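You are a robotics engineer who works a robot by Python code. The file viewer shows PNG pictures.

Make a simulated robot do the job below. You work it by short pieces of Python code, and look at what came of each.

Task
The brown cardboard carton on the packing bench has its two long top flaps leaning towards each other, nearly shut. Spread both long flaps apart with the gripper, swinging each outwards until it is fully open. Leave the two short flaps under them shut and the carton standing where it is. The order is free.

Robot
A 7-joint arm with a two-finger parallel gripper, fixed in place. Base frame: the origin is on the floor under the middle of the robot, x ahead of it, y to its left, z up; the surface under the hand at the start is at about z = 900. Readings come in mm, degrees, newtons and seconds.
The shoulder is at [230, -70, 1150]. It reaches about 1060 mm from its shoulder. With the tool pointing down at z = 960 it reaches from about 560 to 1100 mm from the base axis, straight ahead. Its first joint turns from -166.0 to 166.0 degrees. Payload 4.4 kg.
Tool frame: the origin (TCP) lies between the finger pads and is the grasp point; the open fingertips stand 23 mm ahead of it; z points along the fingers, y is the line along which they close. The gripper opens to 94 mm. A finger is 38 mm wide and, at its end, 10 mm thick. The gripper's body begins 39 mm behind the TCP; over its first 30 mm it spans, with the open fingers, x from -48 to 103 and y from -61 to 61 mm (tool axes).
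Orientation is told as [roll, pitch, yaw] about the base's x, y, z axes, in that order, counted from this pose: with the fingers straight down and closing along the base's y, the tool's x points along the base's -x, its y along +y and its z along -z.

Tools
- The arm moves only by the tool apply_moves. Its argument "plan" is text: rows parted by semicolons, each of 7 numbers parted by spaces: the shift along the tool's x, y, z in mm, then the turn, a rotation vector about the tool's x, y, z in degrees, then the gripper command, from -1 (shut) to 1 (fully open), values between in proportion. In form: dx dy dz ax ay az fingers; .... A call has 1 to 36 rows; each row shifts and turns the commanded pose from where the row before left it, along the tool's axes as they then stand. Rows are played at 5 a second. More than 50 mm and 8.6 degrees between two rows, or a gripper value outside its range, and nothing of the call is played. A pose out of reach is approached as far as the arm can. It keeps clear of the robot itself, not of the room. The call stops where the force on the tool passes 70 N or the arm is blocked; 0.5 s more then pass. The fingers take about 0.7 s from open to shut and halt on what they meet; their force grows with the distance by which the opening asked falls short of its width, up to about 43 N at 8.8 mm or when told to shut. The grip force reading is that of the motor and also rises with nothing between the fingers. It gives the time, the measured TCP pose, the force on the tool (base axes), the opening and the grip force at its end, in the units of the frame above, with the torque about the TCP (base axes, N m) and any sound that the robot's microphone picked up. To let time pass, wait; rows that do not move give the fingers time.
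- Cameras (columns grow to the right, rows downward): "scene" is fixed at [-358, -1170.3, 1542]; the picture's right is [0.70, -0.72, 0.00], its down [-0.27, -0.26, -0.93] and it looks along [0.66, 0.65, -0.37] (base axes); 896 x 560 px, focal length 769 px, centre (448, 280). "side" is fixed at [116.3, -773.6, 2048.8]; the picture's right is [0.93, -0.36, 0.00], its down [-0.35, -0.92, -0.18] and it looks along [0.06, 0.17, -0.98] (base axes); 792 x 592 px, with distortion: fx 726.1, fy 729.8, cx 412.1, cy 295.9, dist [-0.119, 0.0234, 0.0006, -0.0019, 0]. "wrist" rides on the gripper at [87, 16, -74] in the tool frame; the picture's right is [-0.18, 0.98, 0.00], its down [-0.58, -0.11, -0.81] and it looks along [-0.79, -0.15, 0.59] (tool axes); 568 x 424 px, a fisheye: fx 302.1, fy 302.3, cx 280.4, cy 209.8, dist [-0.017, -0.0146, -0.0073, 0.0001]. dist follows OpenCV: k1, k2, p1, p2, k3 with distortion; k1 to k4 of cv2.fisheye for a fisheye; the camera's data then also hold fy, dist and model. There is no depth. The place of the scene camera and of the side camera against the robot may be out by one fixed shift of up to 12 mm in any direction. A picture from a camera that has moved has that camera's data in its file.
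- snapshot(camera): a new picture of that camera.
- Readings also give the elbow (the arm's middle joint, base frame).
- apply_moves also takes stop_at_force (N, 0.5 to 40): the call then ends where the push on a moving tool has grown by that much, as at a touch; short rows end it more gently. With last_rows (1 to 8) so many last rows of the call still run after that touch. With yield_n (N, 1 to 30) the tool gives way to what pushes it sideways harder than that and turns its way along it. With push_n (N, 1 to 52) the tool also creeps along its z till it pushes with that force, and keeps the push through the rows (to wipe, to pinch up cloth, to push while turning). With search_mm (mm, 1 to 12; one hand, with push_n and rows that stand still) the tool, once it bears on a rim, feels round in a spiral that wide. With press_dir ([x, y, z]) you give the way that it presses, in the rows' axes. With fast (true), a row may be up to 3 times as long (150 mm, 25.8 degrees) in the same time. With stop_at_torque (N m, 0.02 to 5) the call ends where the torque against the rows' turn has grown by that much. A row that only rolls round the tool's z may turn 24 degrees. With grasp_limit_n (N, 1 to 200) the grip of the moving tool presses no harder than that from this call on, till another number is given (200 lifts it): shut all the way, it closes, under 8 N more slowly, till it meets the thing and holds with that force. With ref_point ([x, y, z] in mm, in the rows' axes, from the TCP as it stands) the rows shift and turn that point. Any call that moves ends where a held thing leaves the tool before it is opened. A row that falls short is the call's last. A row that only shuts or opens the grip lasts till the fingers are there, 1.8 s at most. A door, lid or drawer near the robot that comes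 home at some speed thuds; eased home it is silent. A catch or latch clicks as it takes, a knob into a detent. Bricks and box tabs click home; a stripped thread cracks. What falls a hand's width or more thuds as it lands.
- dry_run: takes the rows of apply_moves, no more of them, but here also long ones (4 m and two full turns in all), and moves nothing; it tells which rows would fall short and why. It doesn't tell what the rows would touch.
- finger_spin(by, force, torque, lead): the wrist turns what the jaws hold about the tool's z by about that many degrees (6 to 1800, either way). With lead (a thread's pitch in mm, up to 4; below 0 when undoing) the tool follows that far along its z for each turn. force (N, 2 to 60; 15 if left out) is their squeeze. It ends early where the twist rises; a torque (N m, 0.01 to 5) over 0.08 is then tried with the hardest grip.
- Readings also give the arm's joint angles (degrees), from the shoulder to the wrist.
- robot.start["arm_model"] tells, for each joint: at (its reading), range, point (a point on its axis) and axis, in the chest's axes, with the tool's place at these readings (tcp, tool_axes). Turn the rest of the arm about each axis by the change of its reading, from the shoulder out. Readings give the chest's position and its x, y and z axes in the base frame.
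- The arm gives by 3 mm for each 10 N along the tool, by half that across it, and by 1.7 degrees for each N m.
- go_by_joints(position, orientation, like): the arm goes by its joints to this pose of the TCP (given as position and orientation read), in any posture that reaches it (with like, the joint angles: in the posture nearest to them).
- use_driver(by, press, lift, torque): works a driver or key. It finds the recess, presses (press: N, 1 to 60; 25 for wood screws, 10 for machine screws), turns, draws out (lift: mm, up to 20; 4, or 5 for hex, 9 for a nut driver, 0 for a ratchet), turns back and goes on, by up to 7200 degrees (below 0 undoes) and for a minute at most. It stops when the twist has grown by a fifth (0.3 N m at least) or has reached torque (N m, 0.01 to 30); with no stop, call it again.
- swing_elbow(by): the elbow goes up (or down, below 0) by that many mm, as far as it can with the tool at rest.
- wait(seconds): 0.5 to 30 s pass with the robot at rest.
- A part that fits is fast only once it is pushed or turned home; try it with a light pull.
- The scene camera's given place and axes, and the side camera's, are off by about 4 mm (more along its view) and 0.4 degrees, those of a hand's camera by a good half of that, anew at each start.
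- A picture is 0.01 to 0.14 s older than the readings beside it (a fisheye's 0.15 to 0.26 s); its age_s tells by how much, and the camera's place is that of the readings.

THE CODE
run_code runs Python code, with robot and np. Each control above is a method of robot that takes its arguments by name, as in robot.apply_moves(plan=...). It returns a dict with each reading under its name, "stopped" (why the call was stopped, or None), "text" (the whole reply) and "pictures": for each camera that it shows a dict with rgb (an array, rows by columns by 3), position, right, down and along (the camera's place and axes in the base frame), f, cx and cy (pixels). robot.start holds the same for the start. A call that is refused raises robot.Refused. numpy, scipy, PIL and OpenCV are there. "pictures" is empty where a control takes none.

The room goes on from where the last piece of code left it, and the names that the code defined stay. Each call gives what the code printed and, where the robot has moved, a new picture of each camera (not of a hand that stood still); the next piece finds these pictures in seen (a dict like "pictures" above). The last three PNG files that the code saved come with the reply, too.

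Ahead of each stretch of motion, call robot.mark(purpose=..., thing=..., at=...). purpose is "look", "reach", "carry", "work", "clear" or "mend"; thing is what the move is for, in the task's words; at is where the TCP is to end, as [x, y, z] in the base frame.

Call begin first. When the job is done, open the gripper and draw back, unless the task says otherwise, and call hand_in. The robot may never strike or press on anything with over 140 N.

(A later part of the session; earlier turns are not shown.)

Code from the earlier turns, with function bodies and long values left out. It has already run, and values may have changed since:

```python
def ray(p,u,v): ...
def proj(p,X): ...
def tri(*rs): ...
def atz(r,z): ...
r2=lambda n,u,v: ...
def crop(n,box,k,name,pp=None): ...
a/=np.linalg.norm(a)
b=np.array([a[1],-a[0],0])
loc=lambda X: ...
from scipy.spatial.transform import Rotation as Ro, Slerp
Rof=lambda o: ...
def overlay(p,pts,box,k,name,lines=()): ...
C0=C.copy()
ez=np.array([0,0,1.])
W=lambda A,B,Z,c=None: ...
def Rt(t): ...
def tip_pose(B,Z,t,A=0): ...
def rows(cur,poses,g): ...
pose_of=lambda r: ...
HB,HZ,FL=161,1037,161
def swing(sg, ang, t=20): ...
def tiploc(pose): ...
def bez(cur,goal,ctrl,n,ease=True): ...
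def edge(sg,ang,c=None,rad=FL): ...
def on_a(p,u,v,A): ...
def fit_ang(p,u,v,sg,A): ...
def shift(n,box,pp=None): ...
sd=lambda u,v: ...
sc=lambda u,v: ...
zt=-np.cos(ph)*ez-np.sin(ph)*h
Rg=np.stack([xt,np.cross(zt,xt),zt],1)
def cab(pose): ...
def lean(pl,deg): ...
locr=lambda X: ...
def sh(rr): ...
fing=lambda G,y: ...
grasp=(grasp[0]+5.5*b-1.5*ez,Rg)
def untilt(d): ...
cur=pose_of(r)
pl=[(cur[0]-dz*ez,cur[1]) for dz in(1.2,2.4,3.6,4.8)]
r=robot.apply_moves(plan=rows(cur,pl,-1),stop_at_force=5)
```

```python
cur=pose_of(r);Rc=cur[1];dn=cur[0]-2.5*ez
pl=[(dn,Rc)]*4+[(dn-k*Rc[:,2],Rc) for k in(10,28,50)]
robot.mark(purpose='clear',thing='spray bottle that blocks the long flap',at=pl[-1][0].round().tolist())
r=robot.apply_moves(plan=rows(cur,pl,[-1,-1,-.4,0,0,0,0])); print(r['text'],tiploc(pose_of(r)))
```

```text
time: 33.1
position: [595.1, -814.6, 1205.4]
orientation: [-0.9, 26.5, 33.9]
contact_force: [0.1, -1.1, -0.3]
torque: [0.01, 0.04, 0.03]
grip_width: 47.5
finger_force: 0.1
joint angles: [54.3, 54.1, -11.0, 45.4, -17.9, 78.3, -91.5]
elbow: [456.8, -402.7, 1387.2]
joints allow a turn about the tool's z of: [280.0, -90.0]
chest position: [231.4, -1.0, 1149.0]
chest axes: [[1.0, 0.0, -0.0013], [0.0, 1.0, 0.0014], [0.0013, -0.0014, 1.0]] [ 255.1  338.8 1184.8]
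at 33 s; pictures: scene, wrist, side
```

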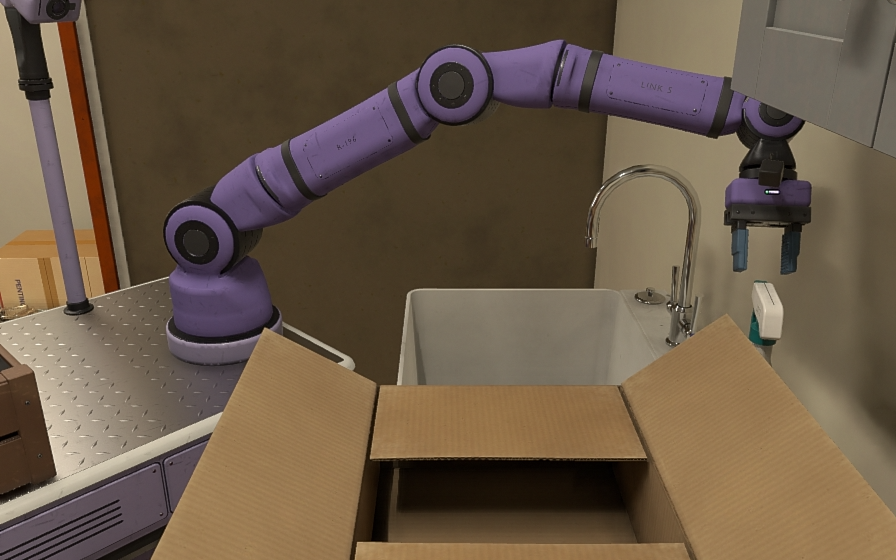

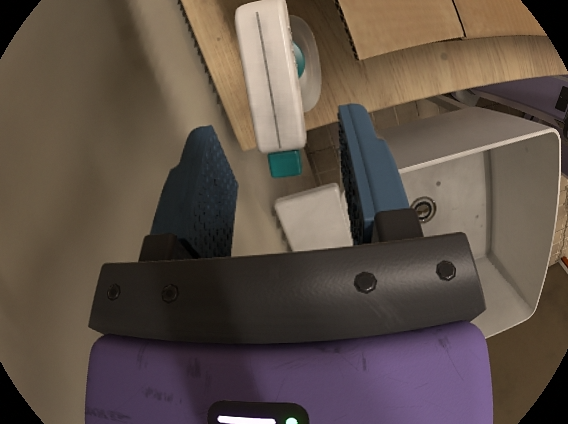

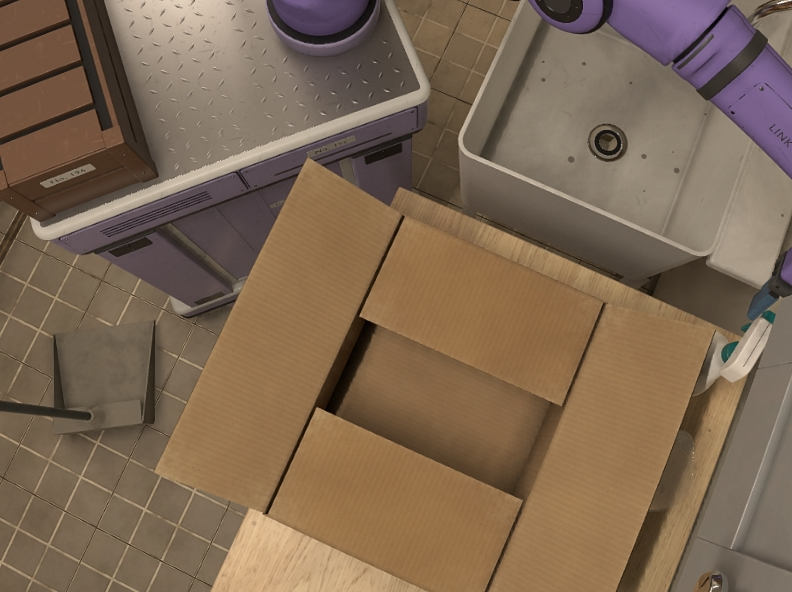

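```python
cur=pose_of(r);Rc=cur[1]
corner=Rc@np.array([-19,-10,23])
def press(ang,A=185,rad=126):
    th=np.radians(ang);return W(A,HB-rad*np.cos(th),HZ+rad*np.sin(th))-corner,Rc
g=press(137)
pl=bez(cur,g,[cur[0]-60*b-15*a+14*ez,g[0]+55*ez-12*b+20*a],8)
print([(tiploc(p).tolist(),cab(p)) for p in pl])
assert min(cab(p) for p in pl)>=80
robot.mark(purpose='reach',thing='long flap on the wall side',at=g[0].round().tolist())
r=robot.apply_moves(plan=rows(cur,pl,[0,-.3,-.6,-1,-1,-1,-1,-1]),grasp_limit_n=200);print(tiploc(pose_of(r)),r['stopped'])
pl=[press(x) for x in(139.5,142,144,146,147.5,149,150.5,152)]
robot.mark(purpose='work',thing='long flap on the wall side',at=pl[-1][0].round().tolist())
r=robot.apply_moves(plan=rows(pose_of(r),pl,-1),stop_at_force=2); print(r['text'])
T,R=pose_of(r);l=locr(T+R@np.array([-19,-10,23]));print(l,180-np.degrees(np.arctan2(l[2]-HZ,l[1]-HB)))
pp={n:robot.snapshot(camera=n)['pictures'][n] for n in('scene','side')}
overlay(pp['side'],[],(640,280,792,420),8,'a.png',[edge(1,x,C0) for x in(149,)])
overlay(pp['scene'],[],(600,200,896,560),4,'b.png',[edge(1,x,C0) for x in(149,)])
```

```text
[([251.6, 326.8, 1187.3], 158), ([243.6, 306.9, 1189.8], 150), ([230.8, 283.8, 1189.4], 138), ([214.5, 262.4, 1183.9], 125), ([197.8, 247.0, 1172.8], 117), ([183.9, 239.5, 1157.5], 116), ([174.6, 238.4, 1141.8], 121), ([170.2, 240.0, 1131.3], 128)]
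[ 168.6  239.4 1133.3] None
time: 37.4
position: [479.6, -814.3, 1129.6]
orientation: [-1.3, 26.5, 33.7]
contact_force: [-0.9, -0.2, 0.0]
torque: [-0.05, -0.02, -0.01]
grip_width: 0.1
finger_force: 33.5
joint angles: [59.3, 48.2, -12.3, 68.6, -19.6, 58.8, -91.7]
elbow: [414.8, -398.6, 1433.2]
joints allow a turn about the tool's z of: [300.0, -90.0]
chest position: [231.2, -1.0, 1149.0]
chest axes: [[1.0, 0.0, -0.0012], [0.0, 1.0, 0.0014], [0.0012, -0.0014, 1.0]]
stopped in row 8: the force on the tool changed by as much as was asked; the commanded pose now lies on the row's line, as far along as the tool got
[ 188.5  270.1 1100.7] 149.72071112230483
at 37 s; pictures: scene, wrist, side, a.png, b.png
```

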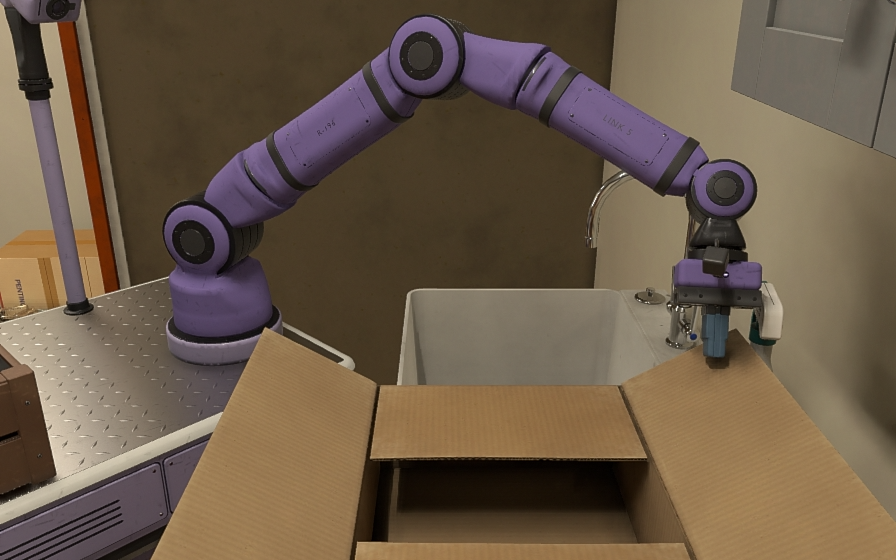

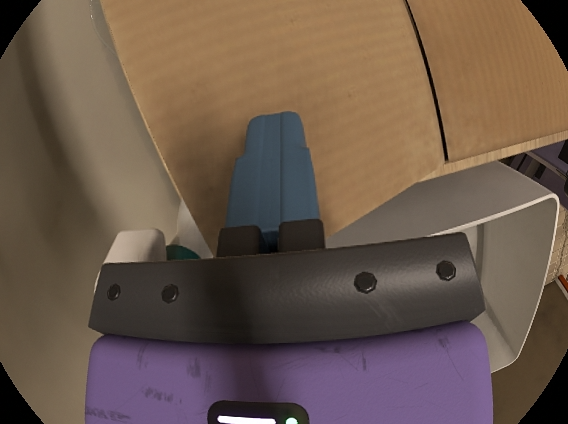

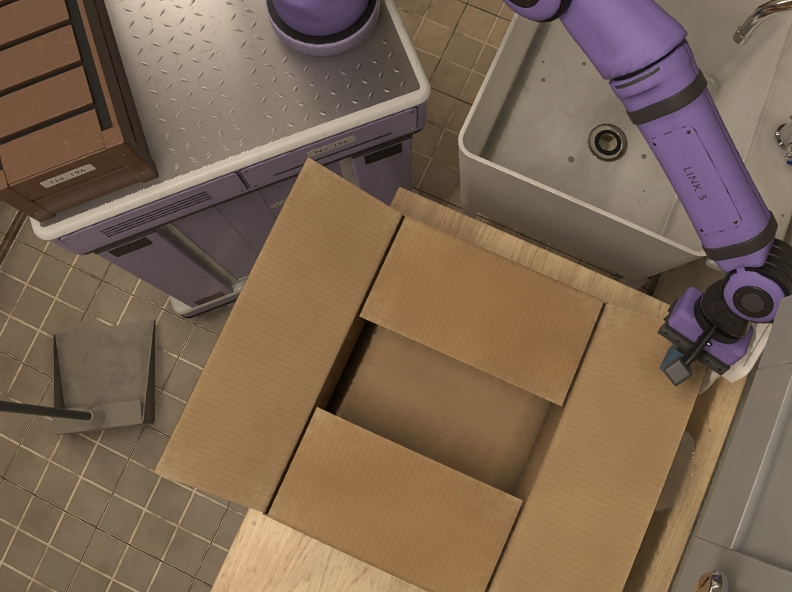

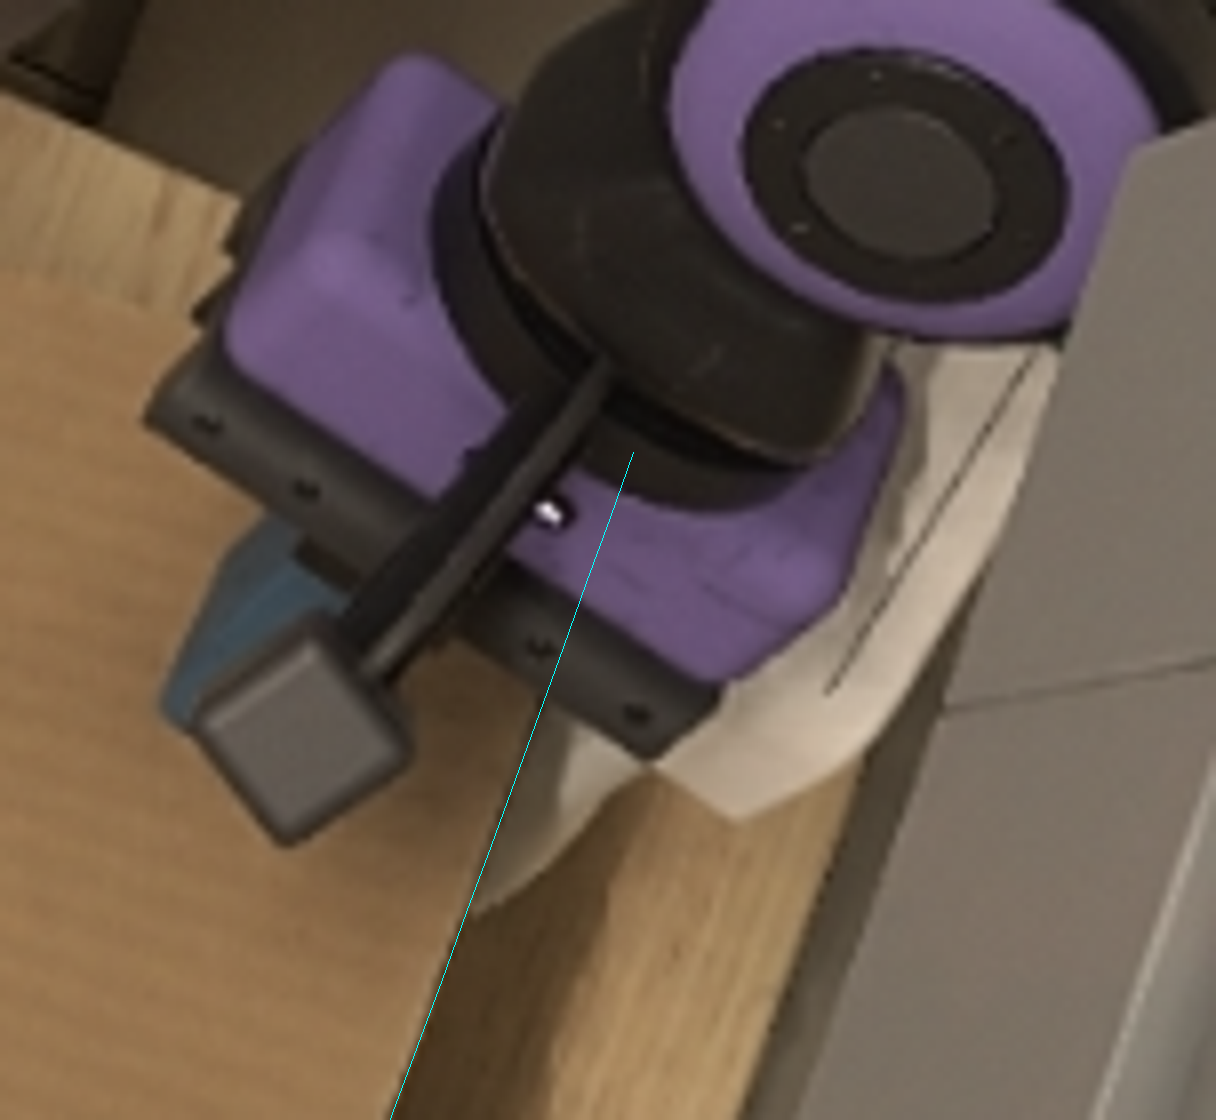

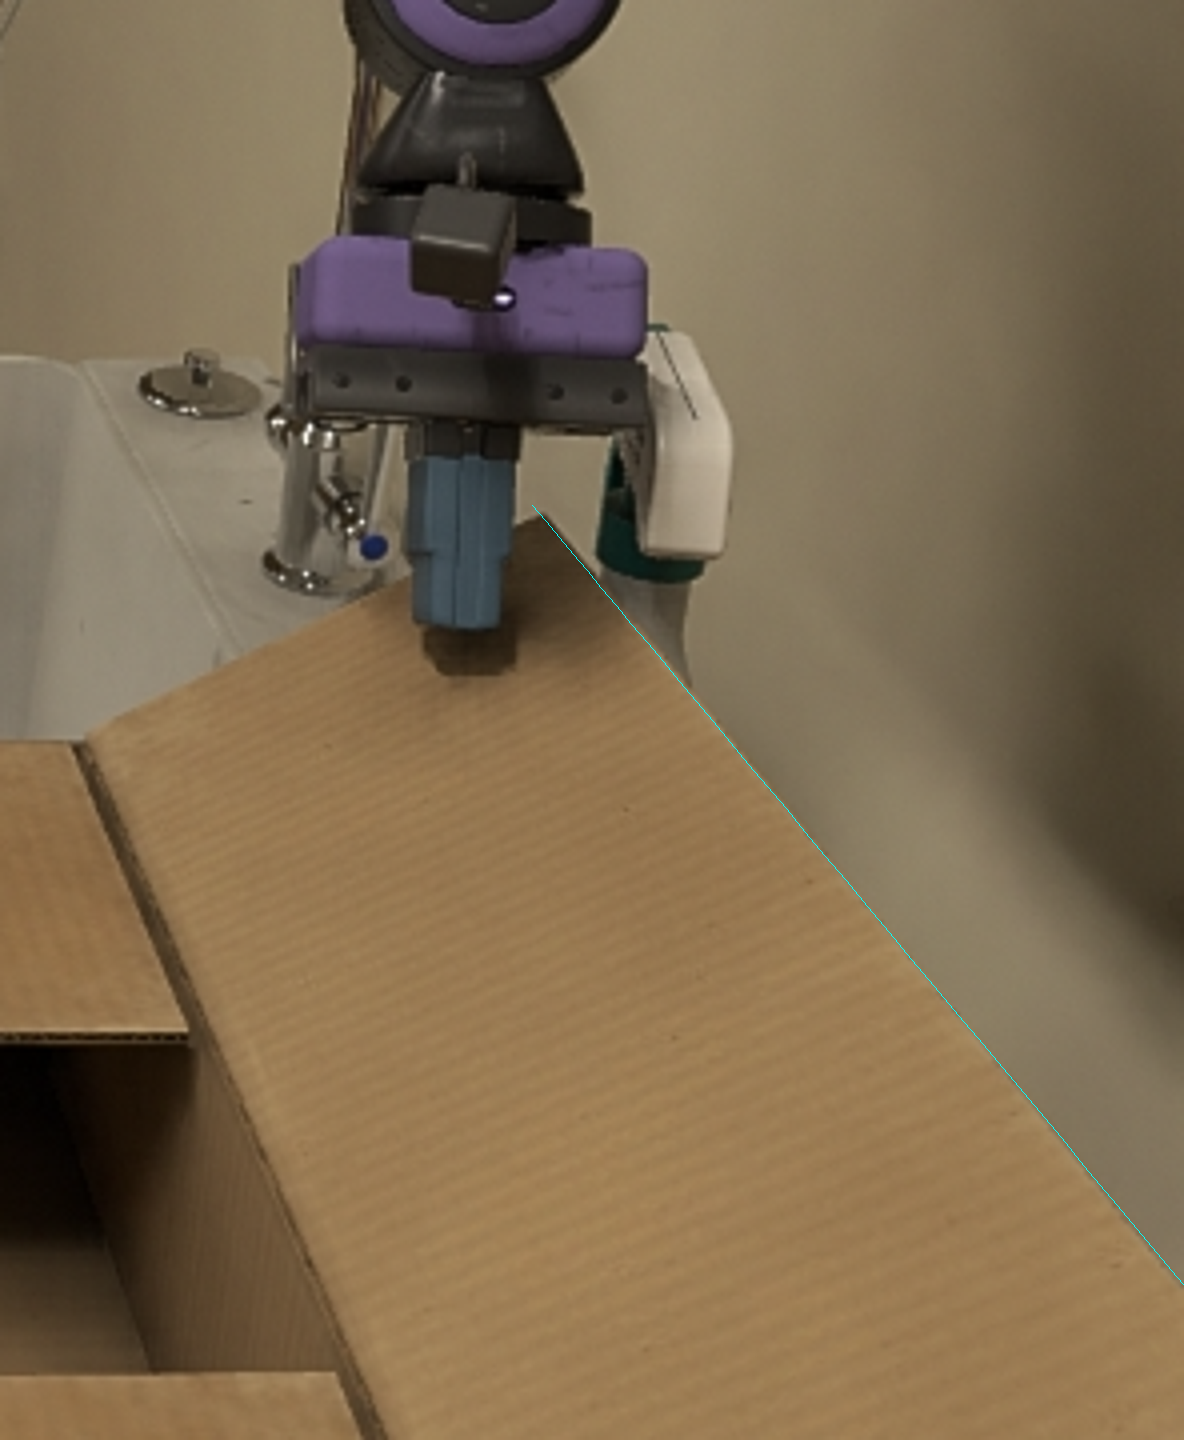

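```python
cur=pose_of(r)
g=(W(215,60,1290),cur[1])
pl=bez(cur,g,[cur[0]-60*b+45*ez],8)
print([(tiploc(p).tolist(),cab(p)) for p in pl]);assert min(cab(p) for p in pl)>=80
robot.mark(purpose='clear',thing='carton',at=g[0].round().tolist())
r=robot.apply_moves(plan=rows(cur,pl,[-1,-1,-.6,-.1,.5,1,1,1]));print(r['text'])
pp={n:robot.snapshot(camera=n)['pictures'][n] for n in('scene','side')}
Ls=[edge(1,149,C0),edge(-1,149,C0),edge(1,0,C0,0),edge(-1,0,C0,0)]
overlay(pp['side'],[],(130,130,792,592),2,'a.png',Ls)
overlay(pp['scene'],[],(130,250,896,560),2,'b.png',Ls)
crop('side',(640,280,792,520),5,'c.png',pp)
```

```text
[([173.9, 248.5, 1115.4], 143), ([174.8, 232.2, 1128.0], 133), ([177.2, 208.1, 1146.9], 119), ([181.5, 177.3, 1171.6], 112), ([187.5, 142.2, 1200.2], 120), ([194.4, 106.9, 1229.3], 144), ([200.8, 76.8, 1254.1], 172), ([204.8, 58.5, 1269.4], 189)]
time: 39.5
position: [359.5, -651.0, 1289.0]
orientation: [-1.4, 26.7, 33.9]
contact_force: [-0.5, -0.3, 0.6]
torque: [-0.01, -0.03, -0.01]
grip_width: 94.2
finger_force: 0.1
joint angles: [57.7, 17.1, -15.6, 98.4, -24.5, 58.2, -94.8]
elbow: [310.2, -225.2, 1584.1]
joints allow a turn about the tool's z of: [340.0, -80.0]
chest position: [232.4, -0.5, 1150.2]
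chest axes: [[1.0, 0.0, -0.001], [0.0, 1.0, 0.001], [0.001, -0.001, 1.0]]
at 39 s; pictures: scene, wrist, side, a.png, b.png, c.png
```

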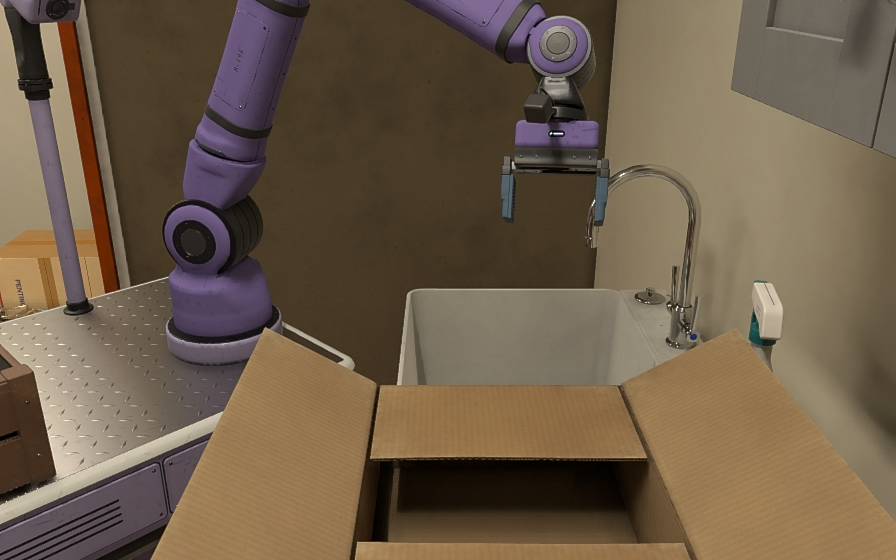

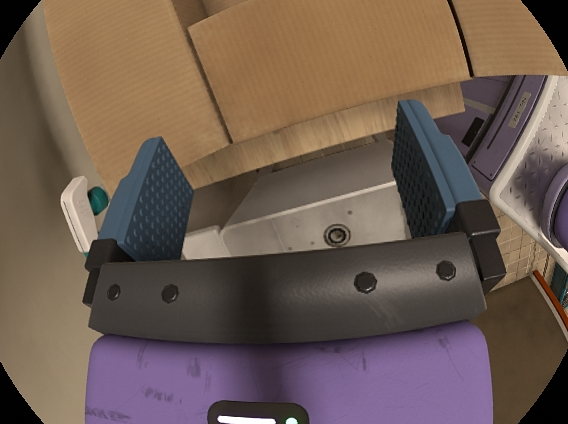

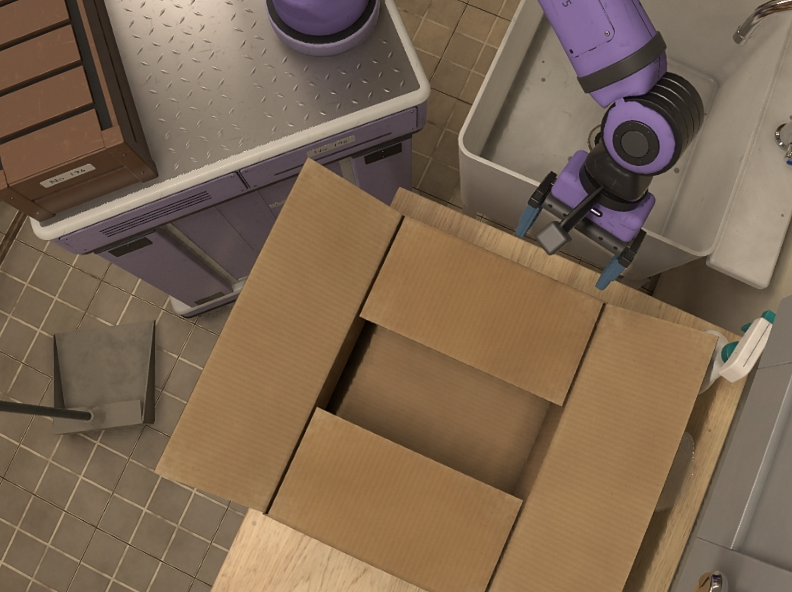

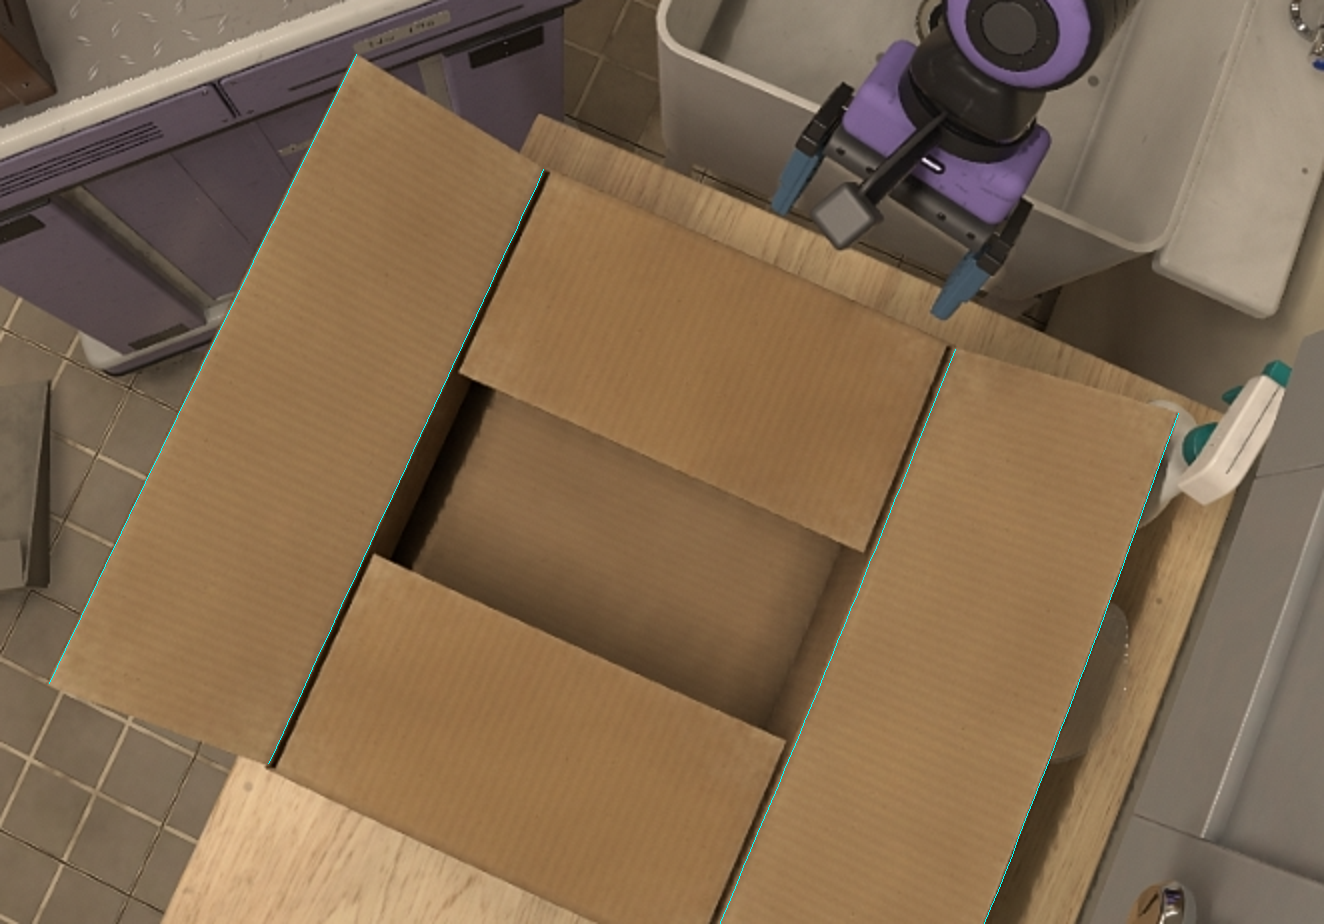

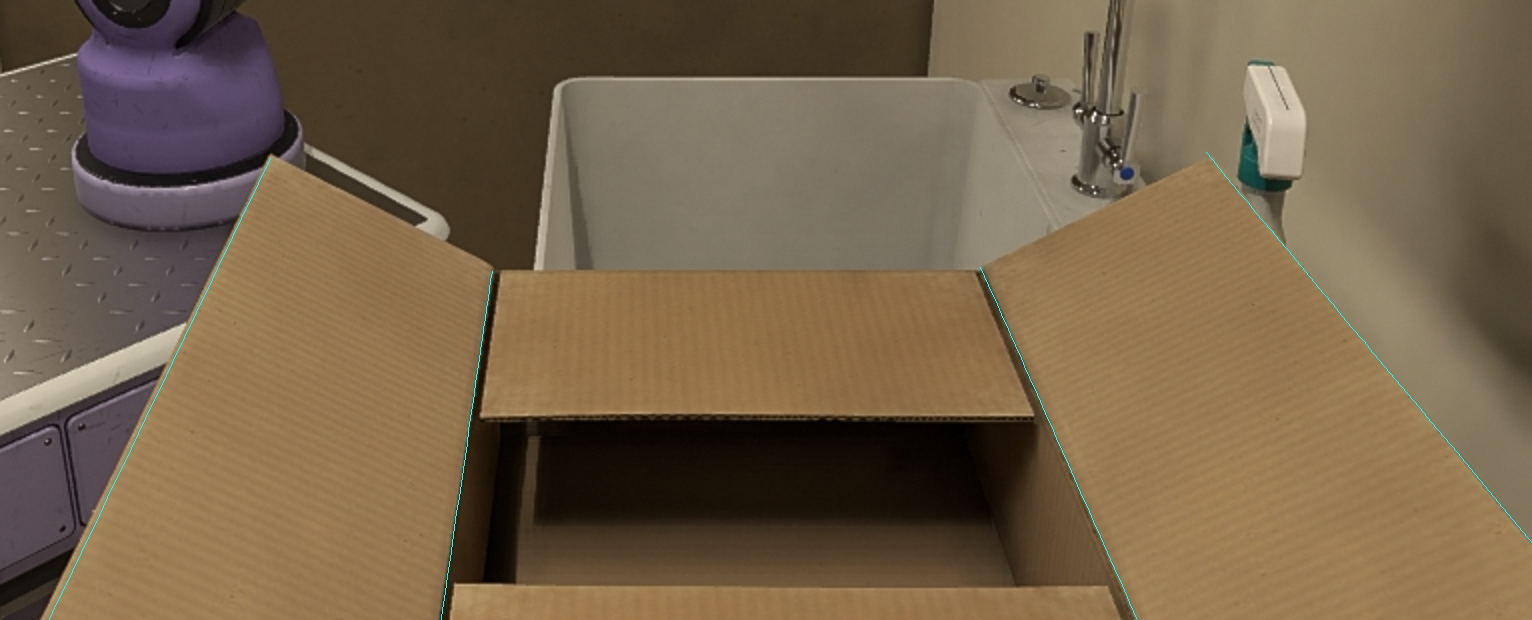

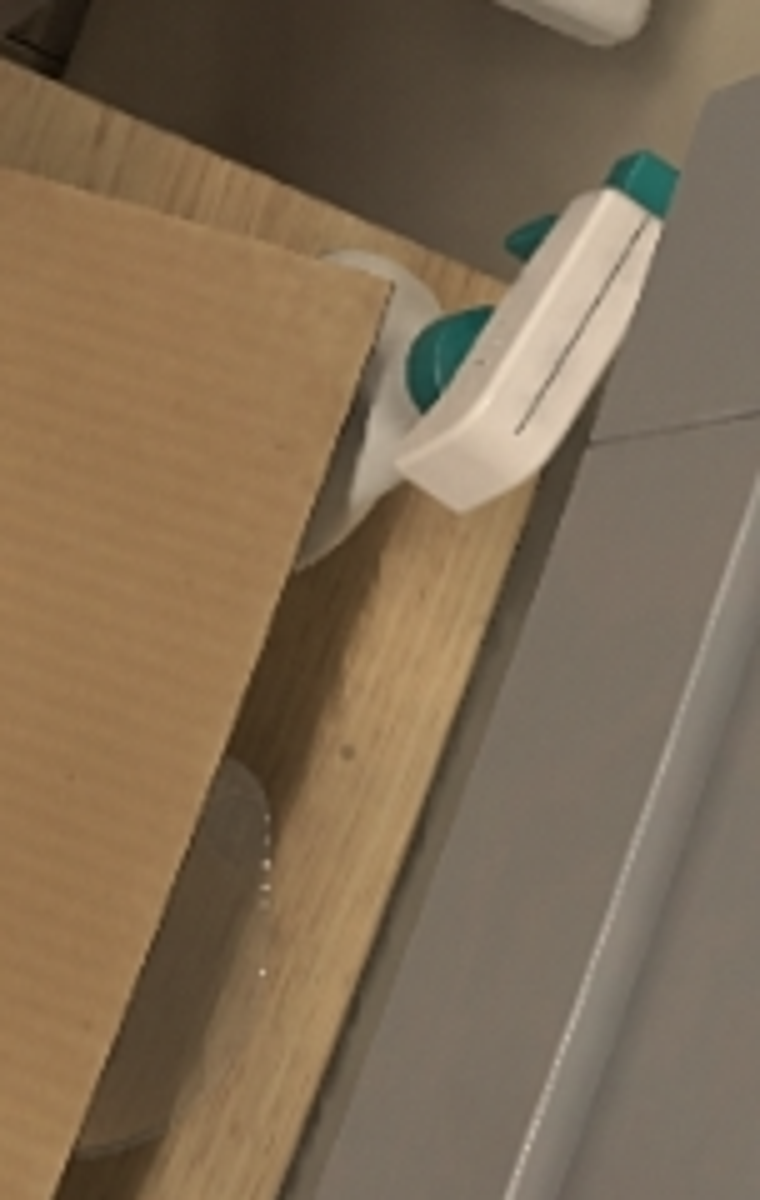

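Request:
hand_in()

```text
Handed in.
```

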